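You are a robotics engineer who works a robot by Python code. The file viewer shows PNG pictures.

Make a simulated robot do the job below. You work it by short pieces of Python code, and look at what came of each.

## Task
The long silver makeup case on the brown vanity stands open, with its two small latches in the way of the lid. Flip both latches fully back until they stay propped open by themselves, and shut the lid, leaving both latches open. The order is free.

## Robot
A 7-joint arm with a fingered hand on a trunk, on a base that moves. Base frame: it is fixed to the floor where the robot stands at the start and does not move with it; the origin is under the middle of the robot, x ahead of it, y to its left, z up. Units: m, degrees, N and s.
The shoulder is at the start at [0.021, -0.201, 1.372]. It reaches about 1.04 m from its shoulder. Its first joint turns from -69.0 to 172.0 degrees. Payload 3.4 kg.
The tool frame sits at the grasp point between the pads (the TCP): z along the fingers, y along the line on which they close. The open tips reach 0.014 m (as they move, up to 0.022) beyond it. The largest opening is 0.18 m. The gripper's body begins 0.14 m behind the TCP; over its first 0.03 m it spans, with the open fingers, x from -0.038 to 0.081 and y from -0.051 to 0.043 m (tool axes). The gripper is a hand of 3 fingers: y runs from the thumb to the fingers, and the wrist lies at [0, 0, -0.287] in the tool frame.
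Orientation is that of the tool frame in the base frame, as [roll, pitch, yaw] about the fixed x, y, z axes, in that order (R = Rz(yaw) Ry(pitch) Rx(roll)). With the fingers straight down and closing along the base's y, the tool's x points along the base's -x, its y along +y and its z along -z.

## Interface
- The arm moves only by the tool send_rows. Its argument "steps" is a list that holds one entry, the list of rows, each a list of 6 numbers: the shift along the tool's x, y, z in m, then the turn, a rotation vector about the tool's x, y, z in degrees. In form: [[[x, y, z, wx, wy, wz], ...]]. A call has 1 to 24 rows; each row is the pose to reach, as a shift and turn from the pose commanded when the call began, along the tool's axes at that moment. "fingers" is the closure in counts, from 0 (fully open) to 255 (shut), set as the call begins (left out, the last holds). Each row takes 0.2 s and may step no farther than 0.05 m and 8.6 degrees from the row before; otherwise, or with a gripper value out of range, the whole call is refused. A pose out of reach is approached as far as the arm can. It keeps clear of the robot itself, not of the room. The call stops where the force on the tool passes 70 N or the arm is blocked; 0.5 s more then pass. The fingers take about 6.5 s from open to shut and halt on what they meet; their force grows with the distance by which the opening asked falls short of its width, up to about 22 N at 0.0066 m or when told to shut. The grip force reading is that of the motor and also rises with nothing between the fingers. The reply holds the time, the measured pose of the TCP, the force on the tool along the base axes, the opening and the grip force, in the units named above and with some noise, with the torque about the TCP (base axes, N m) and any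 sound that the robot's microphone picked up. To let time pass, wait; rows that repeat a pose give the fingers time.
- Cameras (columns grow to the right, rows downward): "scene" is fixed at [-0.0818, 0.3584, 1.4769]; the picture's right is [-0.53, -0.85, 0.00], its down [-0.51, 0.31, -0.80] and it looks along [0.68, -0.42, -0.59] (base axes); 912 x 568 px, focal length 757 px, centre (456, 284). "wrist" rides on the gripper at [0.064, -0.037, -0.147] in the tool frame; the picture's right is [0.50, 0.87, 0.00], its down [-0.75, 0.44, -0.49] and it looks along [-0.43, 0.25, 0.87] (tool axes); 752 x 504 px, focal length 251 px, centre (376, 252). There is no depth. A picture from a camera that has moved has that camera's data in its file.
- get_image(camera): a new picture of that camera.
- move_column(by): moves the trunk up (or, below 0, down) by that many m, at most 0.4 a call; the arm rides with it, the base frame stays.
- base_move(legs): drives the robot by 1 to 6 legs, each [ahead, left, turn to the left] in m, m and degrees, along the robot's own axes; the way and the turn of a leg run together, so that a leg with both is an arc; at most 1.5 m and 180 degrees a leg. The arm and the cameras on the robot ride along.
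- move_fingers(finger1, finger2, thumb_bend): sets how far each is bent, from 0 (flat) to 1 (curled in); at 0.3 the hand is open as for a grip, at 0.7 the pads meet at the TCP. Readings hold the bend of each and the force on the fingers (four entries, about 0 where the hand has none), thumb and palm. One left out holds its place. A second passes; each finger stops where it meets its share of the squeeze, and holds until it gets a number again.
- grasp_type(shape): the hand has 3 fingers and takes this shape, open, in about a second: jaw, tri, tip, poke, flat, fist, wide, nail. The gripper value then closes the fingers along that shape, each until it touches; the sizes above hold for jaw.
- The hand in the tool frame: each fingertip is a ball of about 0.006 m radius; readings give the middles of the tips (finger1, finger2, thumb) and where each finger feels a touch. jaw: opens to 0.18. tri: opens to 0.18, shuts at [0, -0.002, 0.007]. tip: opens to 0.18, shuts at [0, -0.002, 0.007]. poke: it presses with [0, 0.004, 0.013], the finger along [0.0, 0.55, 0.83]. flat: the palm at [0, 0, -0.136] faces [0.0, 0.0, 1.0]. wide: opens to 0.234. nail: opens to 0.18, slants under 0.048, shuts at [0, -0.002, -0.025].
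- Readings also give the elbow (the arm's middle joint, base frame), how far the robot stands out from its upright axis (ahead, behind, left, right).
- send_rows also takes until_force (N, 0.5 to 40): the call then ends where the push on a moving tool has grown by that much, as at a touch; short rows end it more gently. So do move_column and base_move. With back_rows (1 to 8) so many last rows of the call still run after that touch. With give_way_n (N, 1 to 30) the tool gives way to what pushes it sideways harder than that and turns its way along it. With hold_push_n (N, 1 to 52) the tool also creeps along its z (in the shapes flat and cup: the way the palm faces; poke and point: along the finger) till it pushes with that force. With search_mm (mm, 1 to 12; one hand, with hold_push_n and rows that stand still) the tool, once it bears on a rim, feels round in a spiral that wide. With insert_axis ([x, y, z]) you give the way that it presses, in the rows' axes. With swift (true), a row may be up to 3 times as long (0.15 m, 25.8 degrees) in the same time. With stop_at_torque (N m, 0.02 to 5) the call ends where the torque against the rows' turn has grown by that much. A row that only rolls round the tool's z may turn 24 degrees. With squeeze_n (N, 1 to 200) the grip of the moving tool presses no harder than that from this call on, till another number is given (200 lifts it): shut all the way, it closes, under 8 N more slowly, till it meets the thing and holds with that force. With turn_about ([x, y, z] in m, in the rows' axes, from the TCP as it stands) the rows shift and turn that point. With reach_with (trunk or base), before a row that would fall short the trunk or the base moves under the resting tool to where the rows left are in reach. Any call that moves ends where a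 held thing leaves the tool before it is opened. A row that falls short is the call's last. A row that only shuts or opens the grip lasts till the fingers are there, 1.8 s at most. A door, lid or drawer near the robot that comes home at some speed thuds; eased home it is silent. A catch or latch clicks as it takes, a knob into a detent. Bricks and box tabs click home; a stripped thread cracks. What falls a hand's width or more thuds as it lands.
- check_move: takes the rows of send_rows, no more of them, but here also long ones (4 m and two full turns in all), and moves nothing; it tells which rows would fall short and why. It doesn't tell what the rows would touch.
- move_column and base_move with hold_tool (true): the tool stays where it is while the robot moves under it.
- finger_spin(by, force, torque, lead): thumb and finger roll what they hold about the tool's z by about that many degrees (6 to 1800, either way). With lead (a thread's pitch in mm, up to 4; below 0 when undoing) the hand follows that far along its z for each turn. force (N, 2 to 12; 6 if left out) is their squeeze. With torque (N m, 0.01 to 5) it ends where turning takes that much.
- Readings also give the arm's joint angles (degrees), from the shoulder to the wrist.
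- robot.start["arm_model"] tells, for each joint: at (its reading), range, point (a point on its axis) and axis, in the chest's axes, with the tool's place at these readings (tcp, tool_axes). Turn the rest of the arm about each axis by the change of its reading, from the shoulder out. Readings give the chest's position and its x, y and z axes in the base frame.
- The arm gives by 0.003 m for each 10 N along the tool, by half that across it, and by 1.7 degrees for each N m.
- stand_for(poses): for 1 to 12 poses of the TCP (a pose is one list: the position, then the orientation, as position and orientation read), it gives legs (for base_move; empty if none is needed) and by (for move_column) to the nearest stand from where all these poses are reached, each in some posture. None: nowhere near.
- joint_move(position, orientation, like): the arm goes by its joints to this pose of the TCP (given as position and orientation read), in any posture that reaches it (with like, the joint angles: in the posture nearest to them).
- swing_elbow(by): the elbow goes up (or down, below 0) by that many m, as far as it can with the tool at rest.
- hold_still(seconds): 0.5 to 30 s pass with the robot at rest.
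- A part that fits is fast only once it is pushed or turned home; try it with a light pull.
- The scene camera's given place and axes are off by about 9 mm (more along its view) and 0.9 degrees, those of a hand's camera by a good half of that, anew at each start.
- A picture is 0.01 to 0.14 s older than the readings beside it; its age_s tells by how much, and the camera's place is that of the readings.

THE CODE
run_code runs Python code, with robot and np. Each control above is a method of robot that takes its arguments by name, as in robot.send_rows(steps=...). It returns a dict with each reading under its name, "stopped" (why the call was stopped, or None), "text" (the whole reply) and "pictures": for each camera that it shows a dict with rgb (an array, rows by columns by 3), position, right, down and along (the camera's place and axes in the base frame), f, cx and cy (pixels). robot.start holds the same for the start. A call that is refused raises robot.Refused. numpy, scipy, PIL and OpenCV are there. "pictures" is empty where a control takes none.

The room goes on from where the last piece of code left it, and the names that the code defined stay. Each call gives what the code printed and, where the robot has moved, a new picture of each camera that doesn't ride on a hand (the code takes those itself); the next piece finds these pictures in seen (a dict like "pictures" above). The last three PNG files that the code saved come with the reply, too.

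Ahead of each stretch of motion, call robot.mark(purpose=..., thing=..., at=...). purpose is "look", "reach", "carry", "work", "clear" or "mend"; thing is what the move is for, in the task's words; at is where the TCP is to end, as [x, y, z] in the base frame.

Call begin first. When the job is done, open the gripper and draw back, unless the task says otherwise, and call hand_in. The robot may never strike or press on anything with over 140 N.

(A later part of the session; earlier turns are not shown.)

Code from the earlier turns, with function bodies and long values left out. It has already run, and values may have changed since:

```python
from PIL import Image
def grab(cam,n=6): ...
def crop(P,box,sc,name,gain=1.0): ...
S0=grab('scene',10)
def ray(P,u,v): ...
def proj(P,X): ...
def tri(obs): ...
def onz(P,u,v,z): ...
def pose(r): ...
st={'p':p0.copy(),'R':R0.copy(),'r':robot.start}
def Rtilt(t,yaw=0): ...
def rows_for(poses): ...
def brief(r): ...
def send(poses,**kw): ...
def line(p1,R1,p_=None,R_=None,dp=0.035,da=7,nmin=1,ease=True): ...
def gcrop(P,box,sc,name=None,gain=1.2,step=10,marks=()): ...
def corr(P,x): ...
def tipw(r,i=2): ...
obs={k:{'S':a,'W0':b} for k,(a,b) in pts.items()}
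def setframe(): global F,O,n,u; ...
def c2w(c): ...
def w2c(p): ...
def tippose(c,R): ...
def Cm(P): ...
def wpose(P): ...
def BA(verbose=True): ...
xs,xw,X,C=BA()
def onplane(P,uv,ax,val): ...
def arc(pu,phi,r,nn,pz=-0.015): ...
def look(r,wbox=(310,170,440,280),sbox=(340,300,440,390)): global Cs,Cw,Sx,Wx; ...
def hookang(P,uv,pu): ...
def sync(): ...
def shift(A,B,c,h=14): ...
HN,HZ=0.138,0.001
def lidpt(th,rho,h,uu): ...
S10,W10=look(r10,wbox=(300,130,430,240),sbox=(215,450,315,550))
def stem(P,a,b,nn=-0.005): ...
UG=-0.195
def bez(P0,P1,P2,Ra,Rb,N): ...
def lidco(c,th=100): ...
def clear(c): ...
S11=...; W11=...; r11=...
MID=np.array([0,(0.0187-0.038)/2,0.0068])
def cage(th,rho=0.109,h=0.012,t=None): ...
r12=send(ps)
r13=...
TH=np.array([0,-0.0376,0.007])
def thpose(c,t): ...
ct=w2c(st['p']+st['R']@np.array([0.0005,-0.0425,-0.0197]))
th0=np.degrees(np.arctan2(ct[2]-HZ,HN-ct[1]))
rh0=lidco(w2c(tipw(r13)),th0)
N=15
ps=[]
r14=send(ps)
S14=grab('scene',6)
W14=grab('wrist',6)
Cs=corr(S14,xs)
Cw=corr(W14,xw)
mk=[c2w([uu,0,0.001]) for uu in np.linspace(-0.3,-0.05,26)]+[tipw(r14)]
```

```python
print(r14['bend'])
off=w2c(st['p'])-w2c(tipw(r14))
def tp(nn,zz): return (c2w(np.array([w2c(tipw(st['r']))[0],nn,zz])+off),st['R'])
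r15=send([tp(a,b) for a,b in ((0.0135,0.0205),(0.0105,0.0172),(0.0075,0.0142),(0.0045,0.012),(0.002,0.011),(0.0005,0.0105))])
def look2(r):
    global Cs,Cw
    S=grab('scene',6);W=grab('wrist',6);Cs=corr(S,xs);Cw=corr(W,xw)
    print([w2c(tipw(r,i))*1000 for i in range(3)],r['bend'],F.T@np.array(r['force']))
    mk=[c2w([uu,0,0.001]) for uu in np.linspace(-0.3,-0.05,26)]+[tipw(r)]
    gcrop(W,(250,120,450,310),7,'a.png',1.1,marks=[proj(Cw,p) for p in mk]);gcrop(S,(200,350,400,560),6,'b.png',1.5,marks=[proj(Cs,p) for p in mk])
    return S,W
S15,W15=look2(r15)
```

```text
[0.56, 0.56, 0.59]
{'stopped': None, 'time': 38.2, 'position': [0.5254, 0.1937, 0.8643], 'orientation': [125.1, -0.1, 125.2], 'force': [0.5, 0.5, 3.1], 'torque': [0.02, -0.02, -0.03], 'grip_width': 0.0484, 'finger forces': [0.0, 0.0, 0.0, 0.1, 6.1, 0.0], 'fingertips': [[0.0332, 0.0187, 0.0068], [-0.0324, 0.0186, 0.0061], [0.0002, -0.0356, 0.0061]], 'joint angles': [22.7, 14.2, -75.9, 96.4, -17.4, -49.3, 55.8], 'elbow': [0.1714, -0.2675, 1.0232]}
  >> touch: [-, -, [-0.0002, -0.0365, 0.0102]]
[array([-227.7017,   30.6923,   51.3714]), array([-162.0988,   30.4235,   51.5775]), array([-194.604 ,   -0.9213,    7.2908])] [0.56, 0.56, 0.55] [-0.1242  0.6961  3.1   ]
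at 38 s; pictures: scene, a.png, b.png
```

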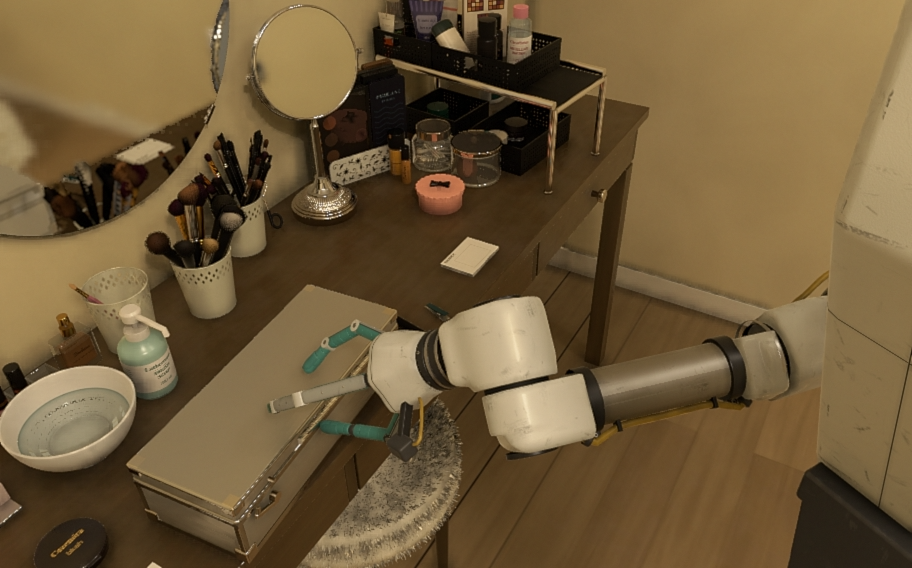

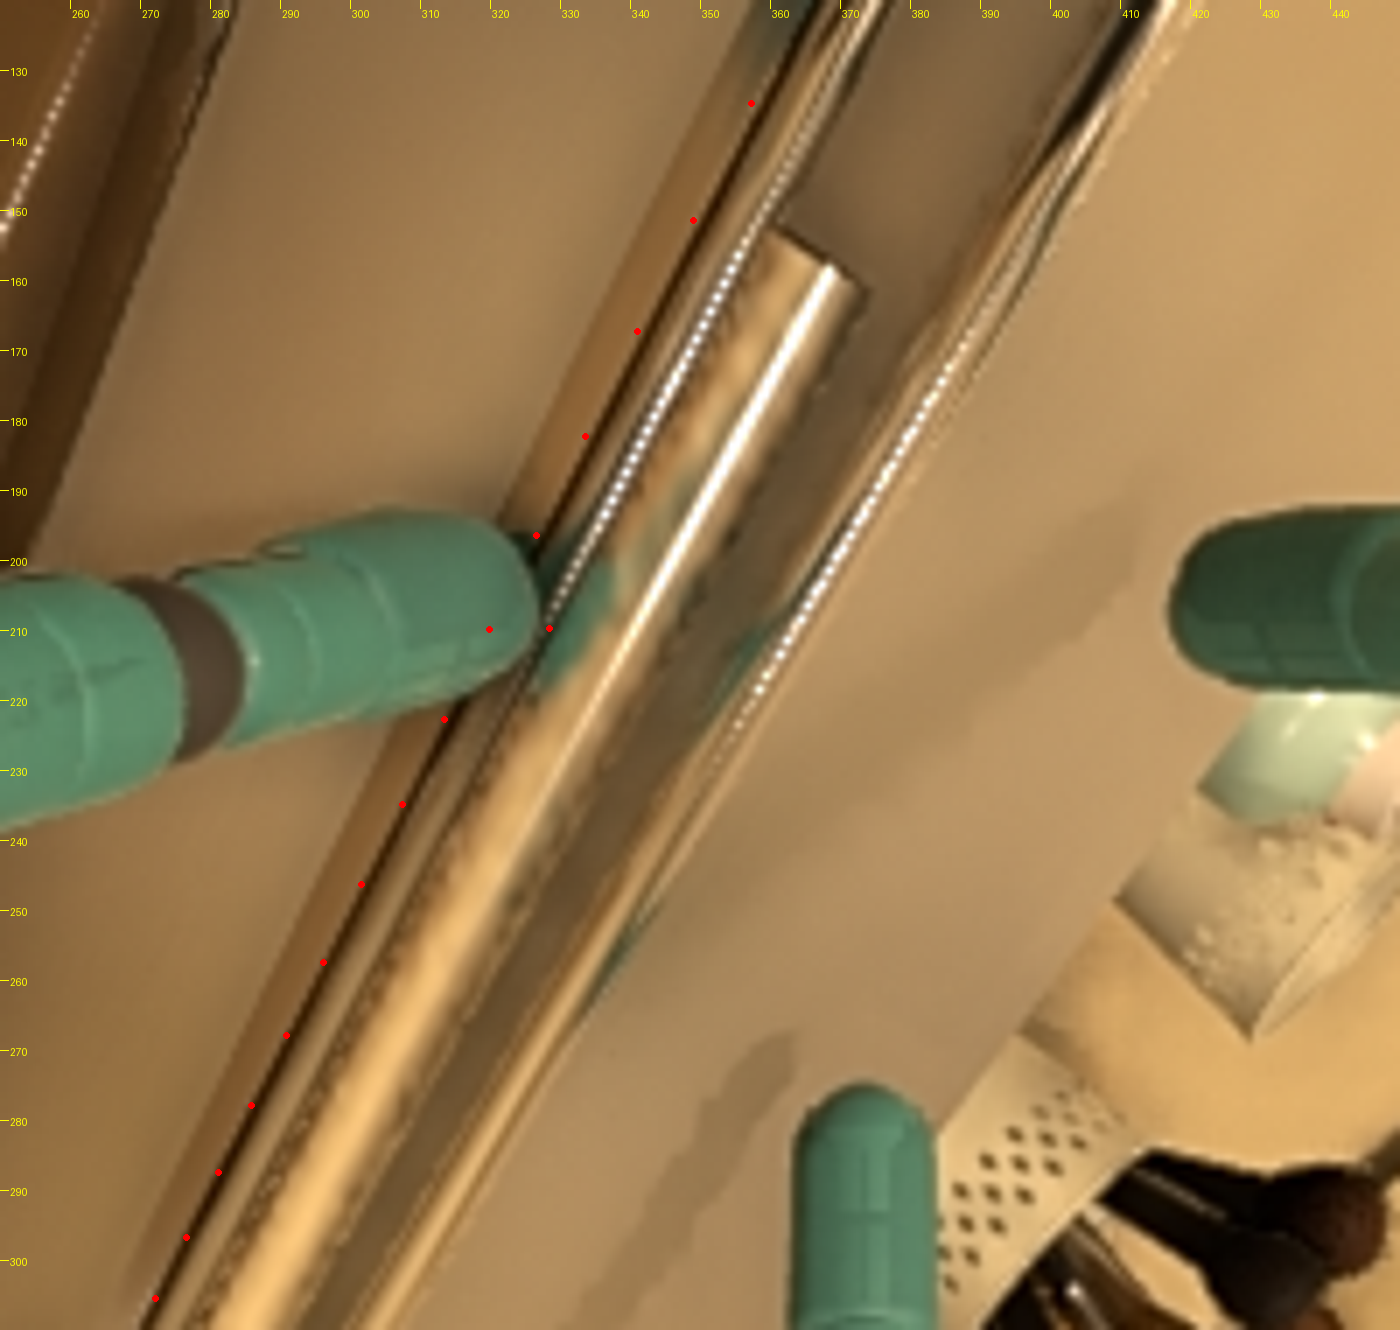

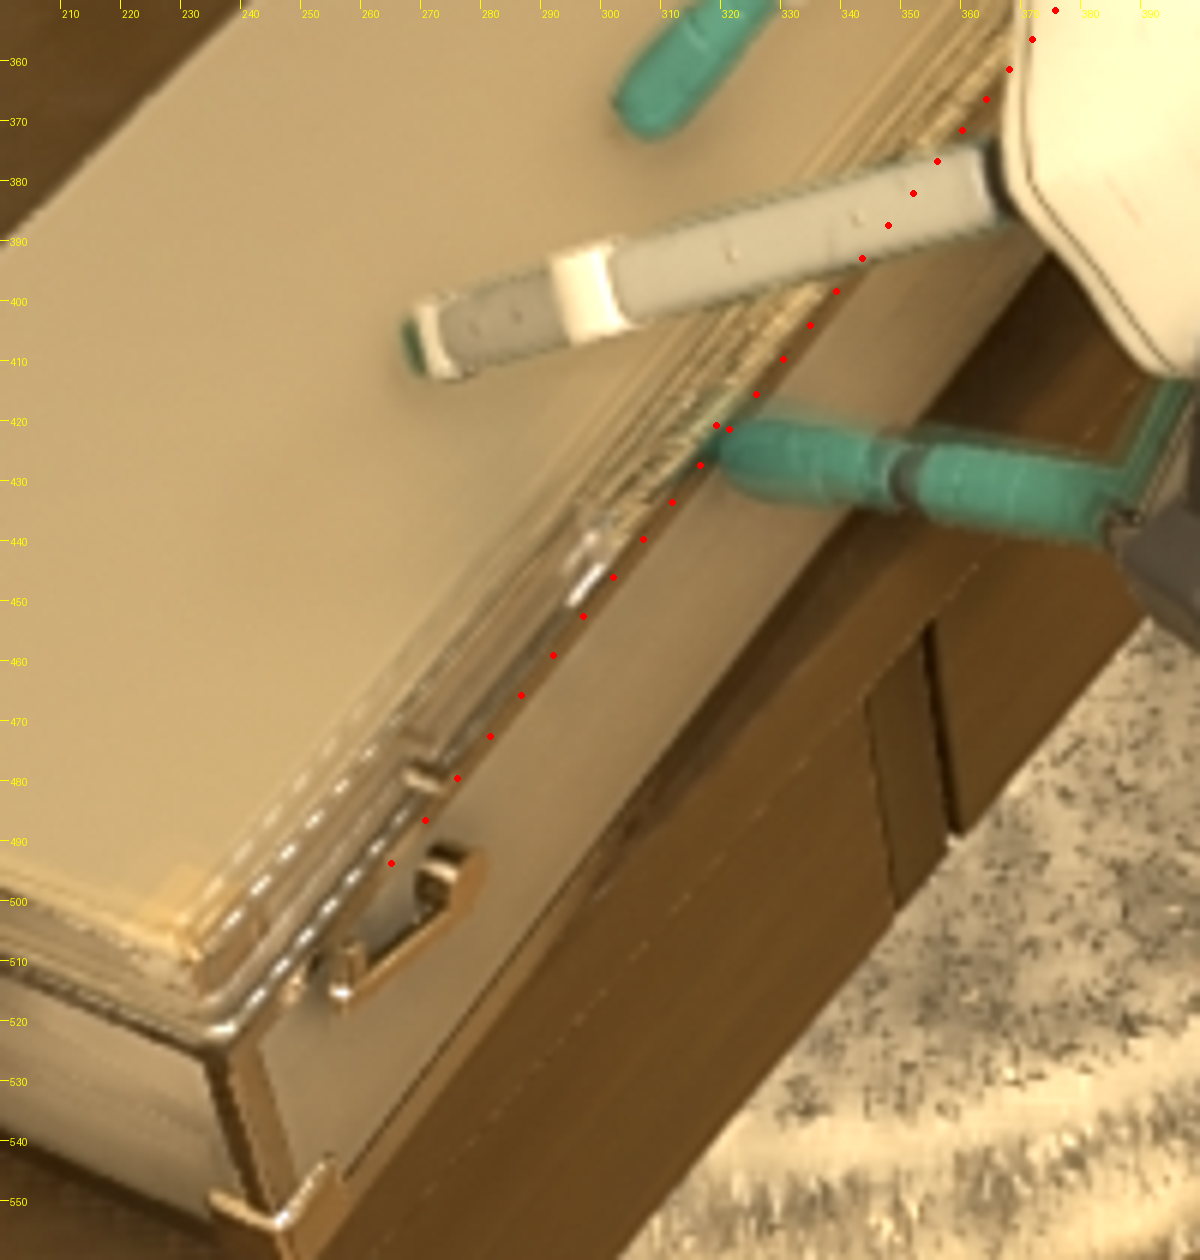

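```python
sync()
c0=w2c(st['p']);pE=c2w([-0.14,-0.13,0.11])
robot.mark(purpose='clear',thing='lid of the makeup case',at=[float(x) for x in pE])
r16=send(bez(st['p'],c2w(c0+[0,-0.06,0]),pE,st['R'],Rtilt(45),8))
S16=grab('scene',8);W16=grab('wrist',8);Cs=corr(S16,xs);Cw=corr(W16,xw)
crop(W16,(0,0,752,504),2,'a.png');gcrop(S16,(115,440,315,568),7,'b.png',1.5);gcrop(S16,(330,290,430,390),12,'c.png',1.5)
```

```text
{'stopped': None, 'time': 41.2, 'position': [0.437, 0.0664, 0.9334], 'orientation': [135.2, -0.1, 125.1], 'force': [0.2, 1.5, -0.6], 'torque': [-0.02, 0.01, 0.01], 'grip_width': 0.051, 'finger forces': [0.1, 0.0, 0.0, 0.0, 0.0, 0.1], 'fingertips': [[0.0332, 0.0187, 0.0068], [-0.0324, 0.0186, 0.0061], [0.0, -0.0373, 0.0074]], 'joint angles': [22.1, 32.5, -75.7, 129.8, -3.7, -71.3, 49.9], 'elbow': [0.1568, -0.3813, 1.059]}
at 41 s; pictures: scene, a.png, b.png, c.png
```

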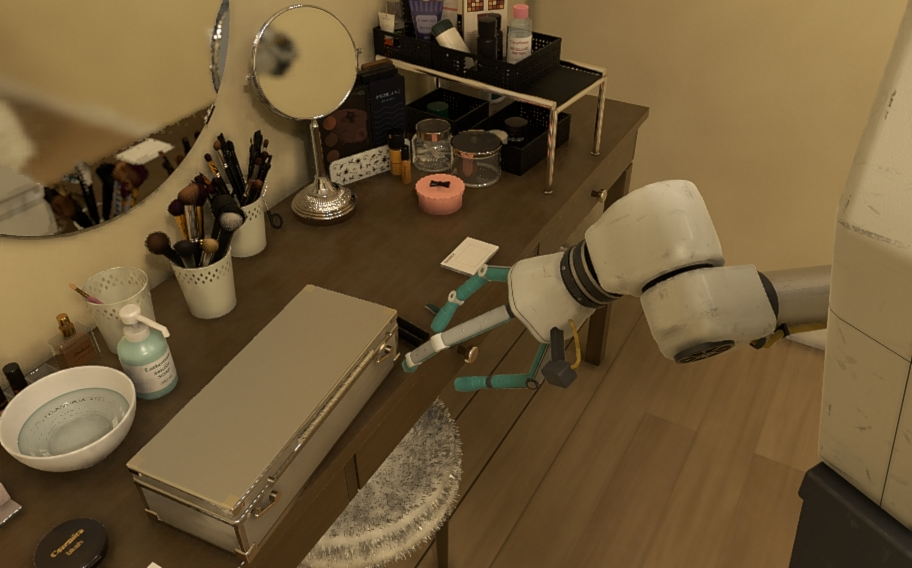

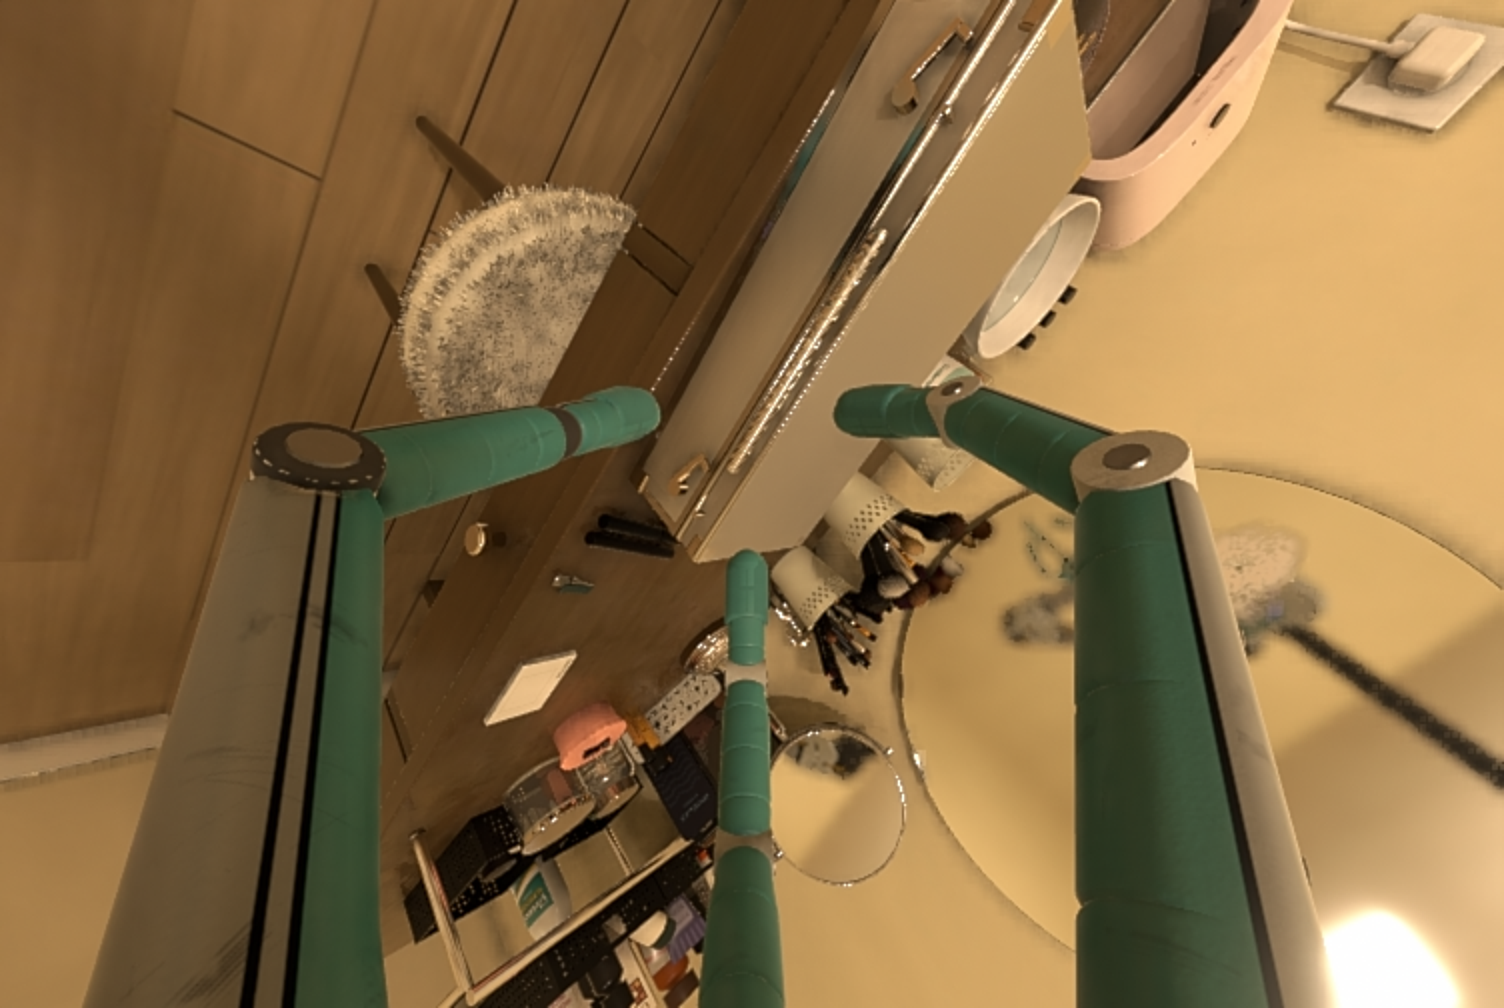

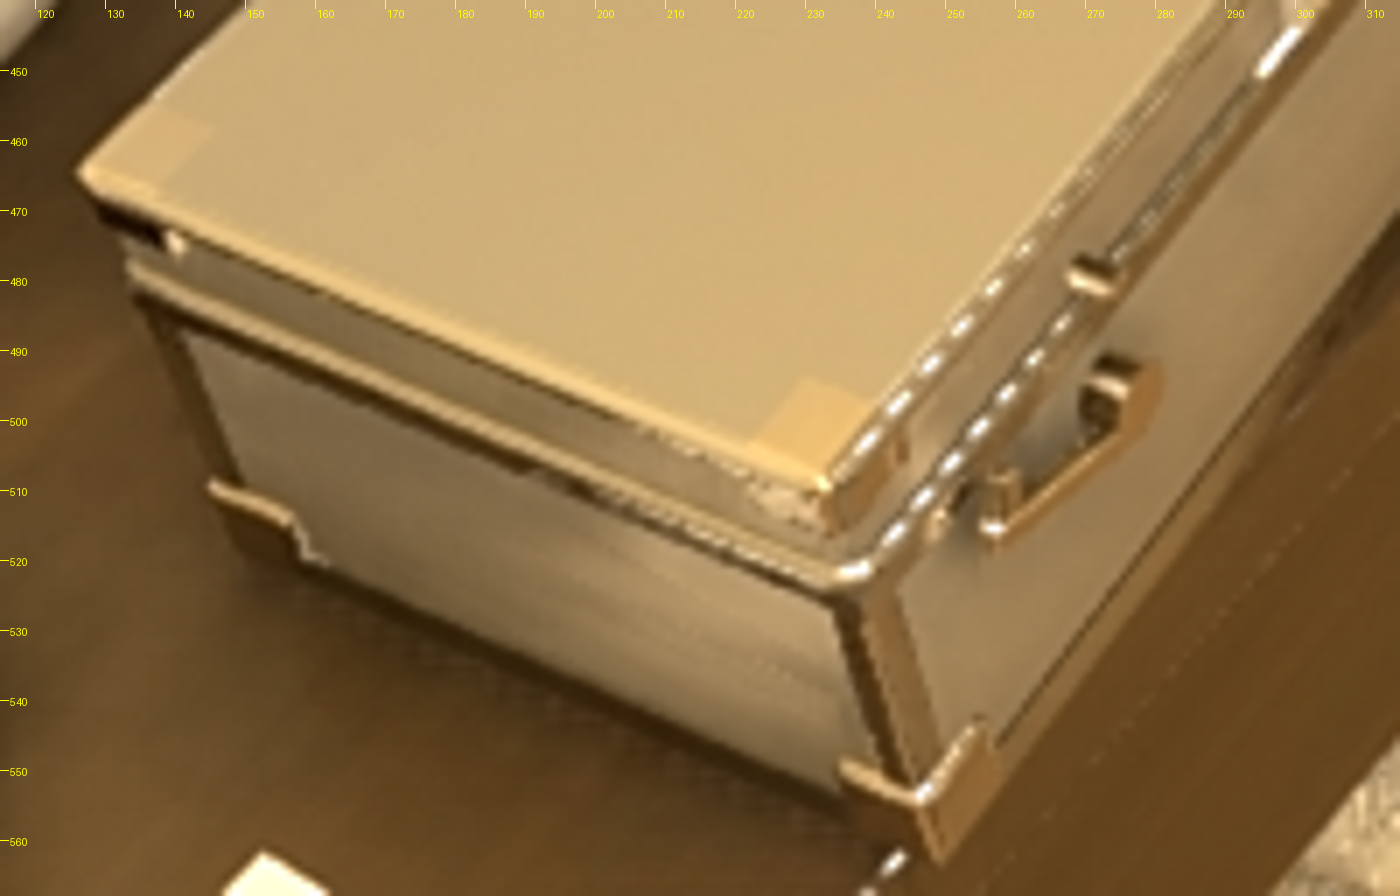

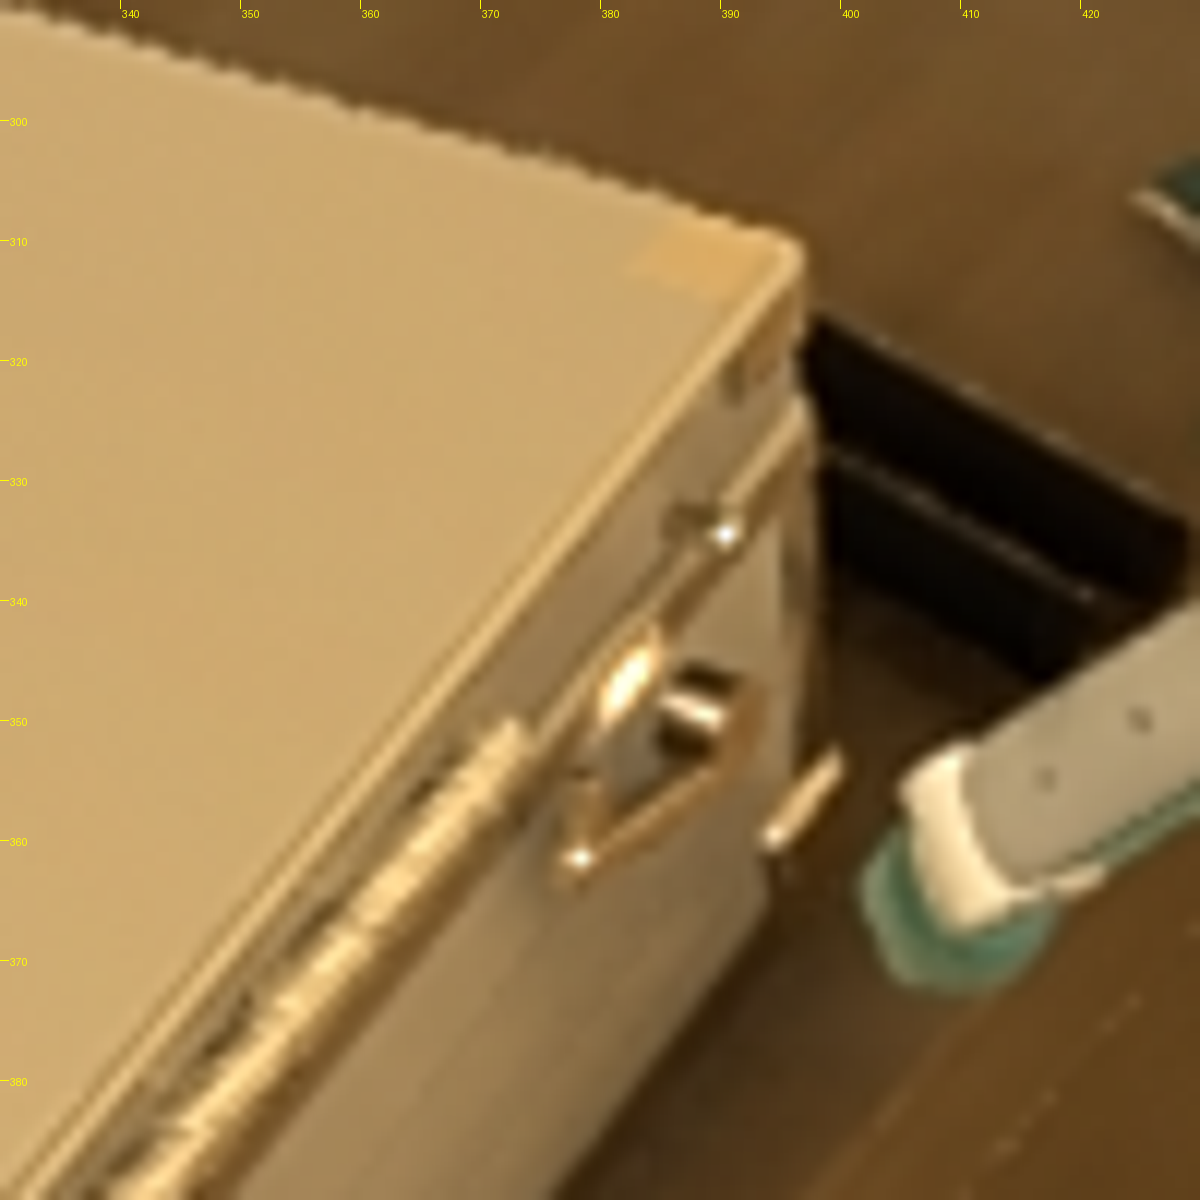

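```python
pF=c2w([-0.10,-0.15,0.16])
robot.mark(purpose='clear',thing='makeup case',at=[float(x) for x in pF])
r17=send(line(pF,st['R'],nmin=6),fingers=0)
S17=grab('scene',4)
d=np.abs(S17['rgb']-S0['rgb']).mean(2);Image.fromarray(np.clip(d*5,0,255).astype(np.uint8)).save('a.png')
print(shift(S10,S17,(260,513),6),shift(S11,S17,(381,359),5))
```

```text
{'stopped': None, 'time': 43.0, 'position': [0.443, 0.0223, 0.982], 'orientation': [135.2, -0.1, 125.1], 'force': [0.2, 0.0, -0.1], 'torque': [0.01, -0.03, -0.04], 'grip_width': 0.0003, 'finger forces': [0.1, 0.0, 0.0, 0.0, 0.0, 0.1], 'fingertips': [[0.0131, 0.0077, -0.047], [-0.0136, 0.0077, -0.0467], [0.0003, -0.0001, 0.0071]], 'joint angles': [24.4, 39.0, -71.4, 138.6, 3.3, -74.3, 48.3], 'elbow': [0.1596, -0.4196, 1.0841]}
(array([0.1753, 0.04  ]), 0.8931896932793685) (array([ 0.4138, -0.1   ]), 0.7478005810944488)
at 43 s; pictures: scene, a.png
```

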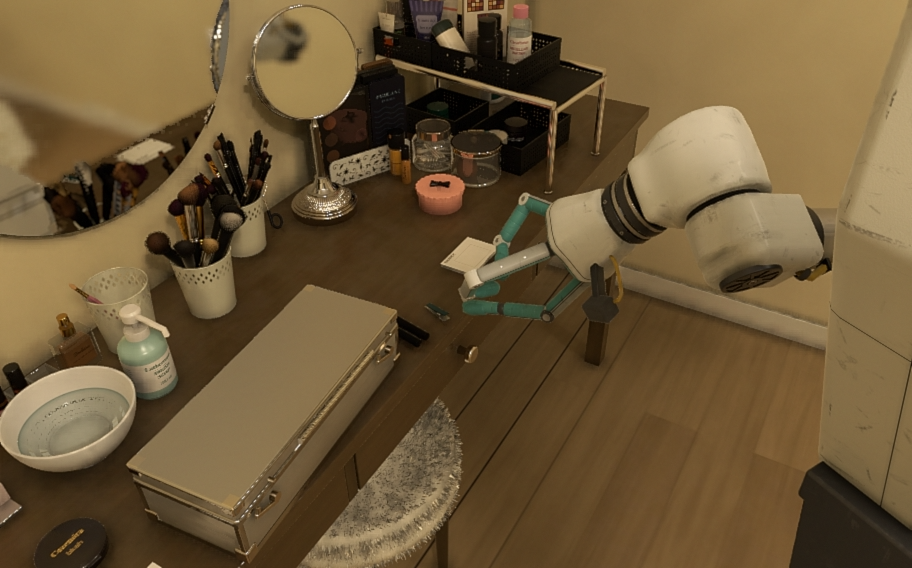

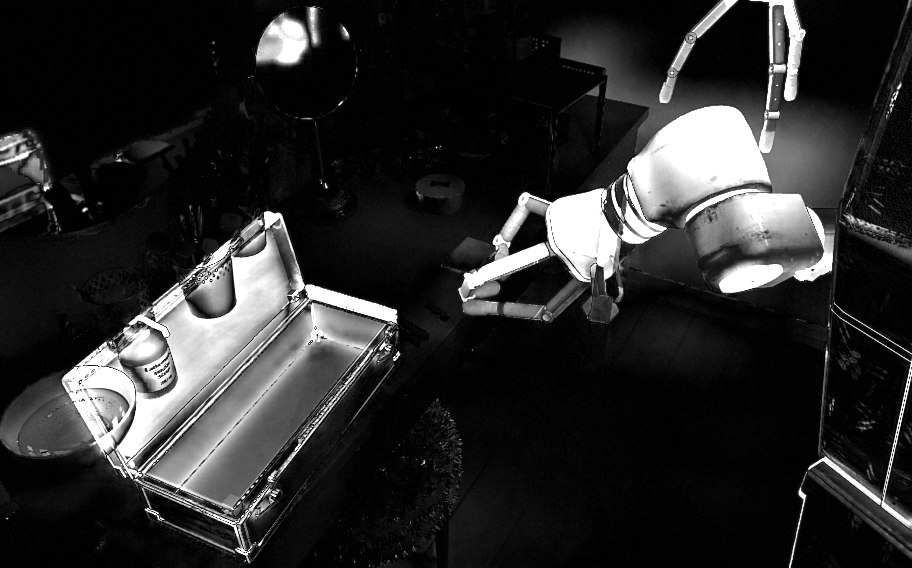

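```python
r=robot.grasp_type(shape='jaw');brief(r)
S18=grab('scene',4);gcrop(S18,(115,275,425,568),4,'a.png',1.5,step=50)
```

```text
{'stopped': None, 'time': 43.9, 'position': [0.4435, 0.0229, 0.982], 'orientation': [135.2, -0.1, 125.1], 'force': [-0.9, -0.1, -0.7], 'torque': [-0.03, 0.01, 0.0], 'grip_width': 0.1793, 'finger forces': [0.0, 0.1, 0.0, 0.0, 0.1, 0.1], 'fingertips': [[0.0832, 0.0478, 0.0065], [-0.0829, 0.0483, 0.0072], [-0.0002, -0.0959, 0.0075]], 'joint angles': [24.5, 38.9, -71.4, 138.4, 3.4, -74.3, 48.3], 'elbow': [0.1596, -0.4196, 1.0841]}
at 44 s; pictures: scene, a.png
```

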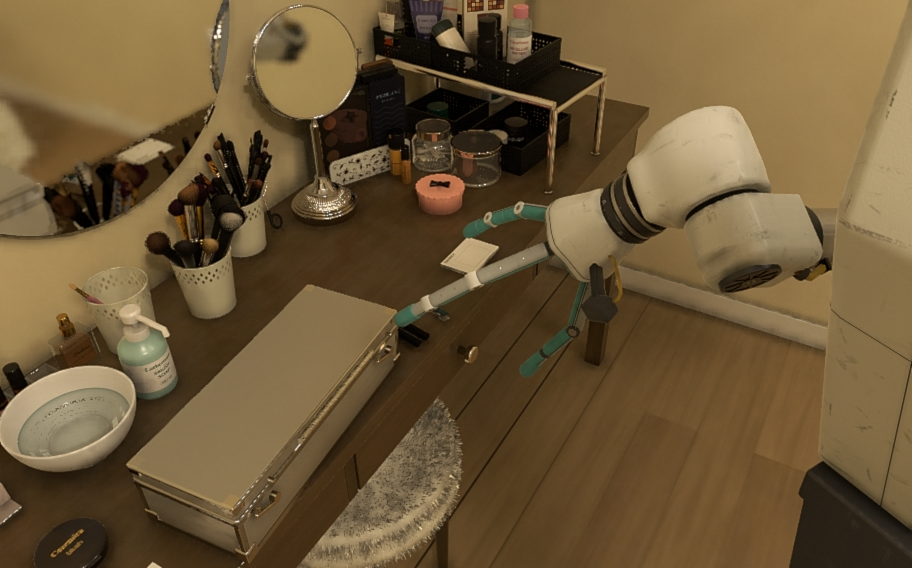

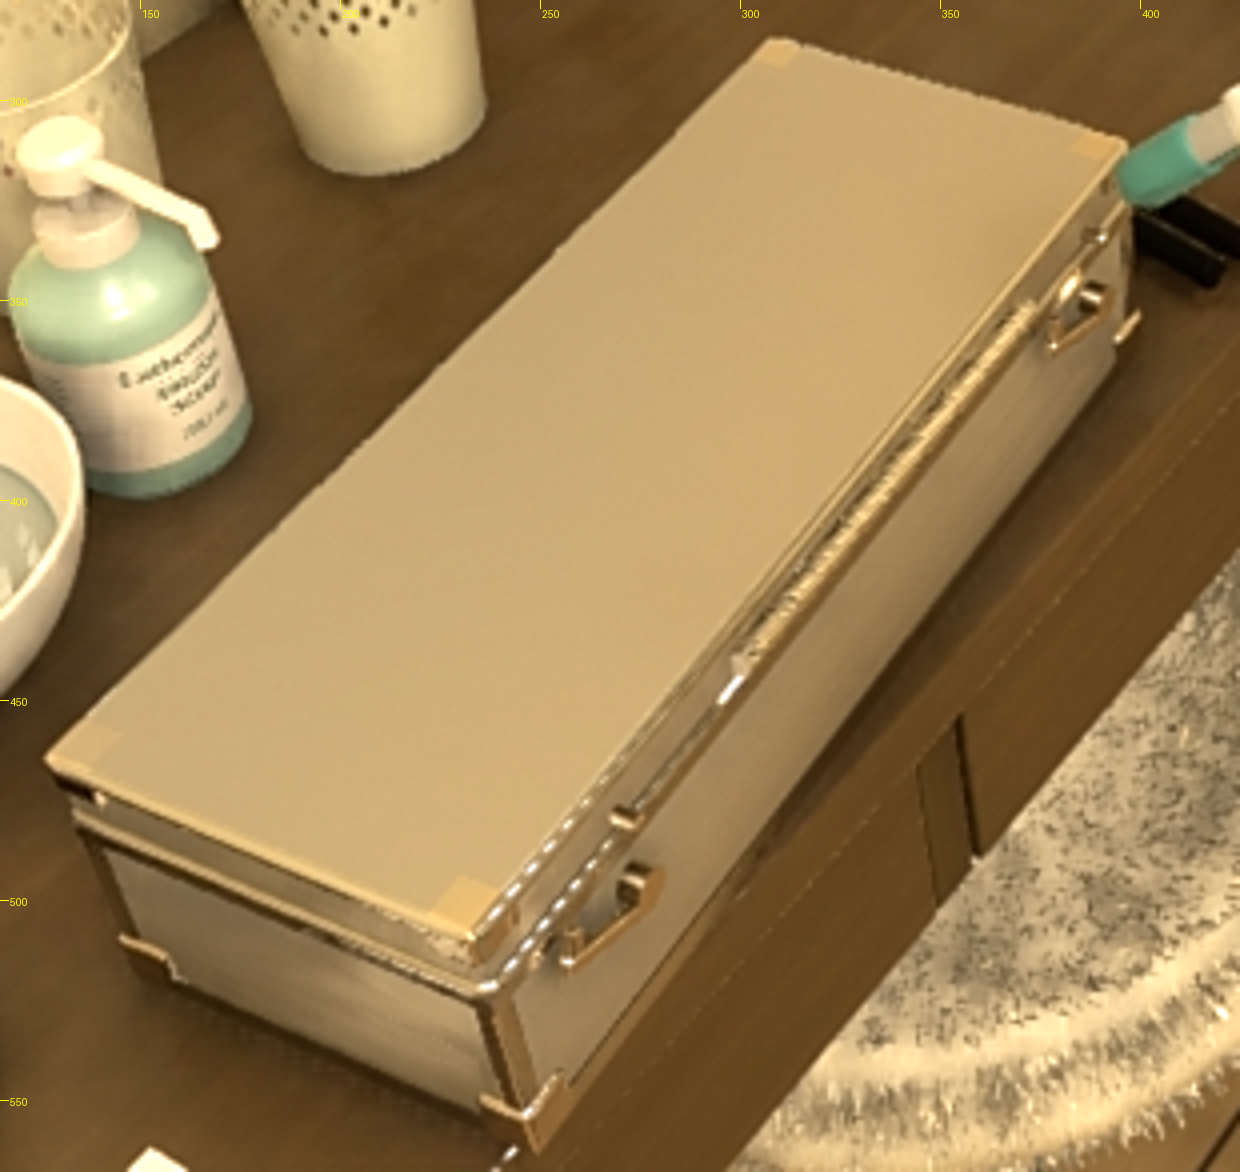

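Request:
hand_in()

```text
Handed in.
```

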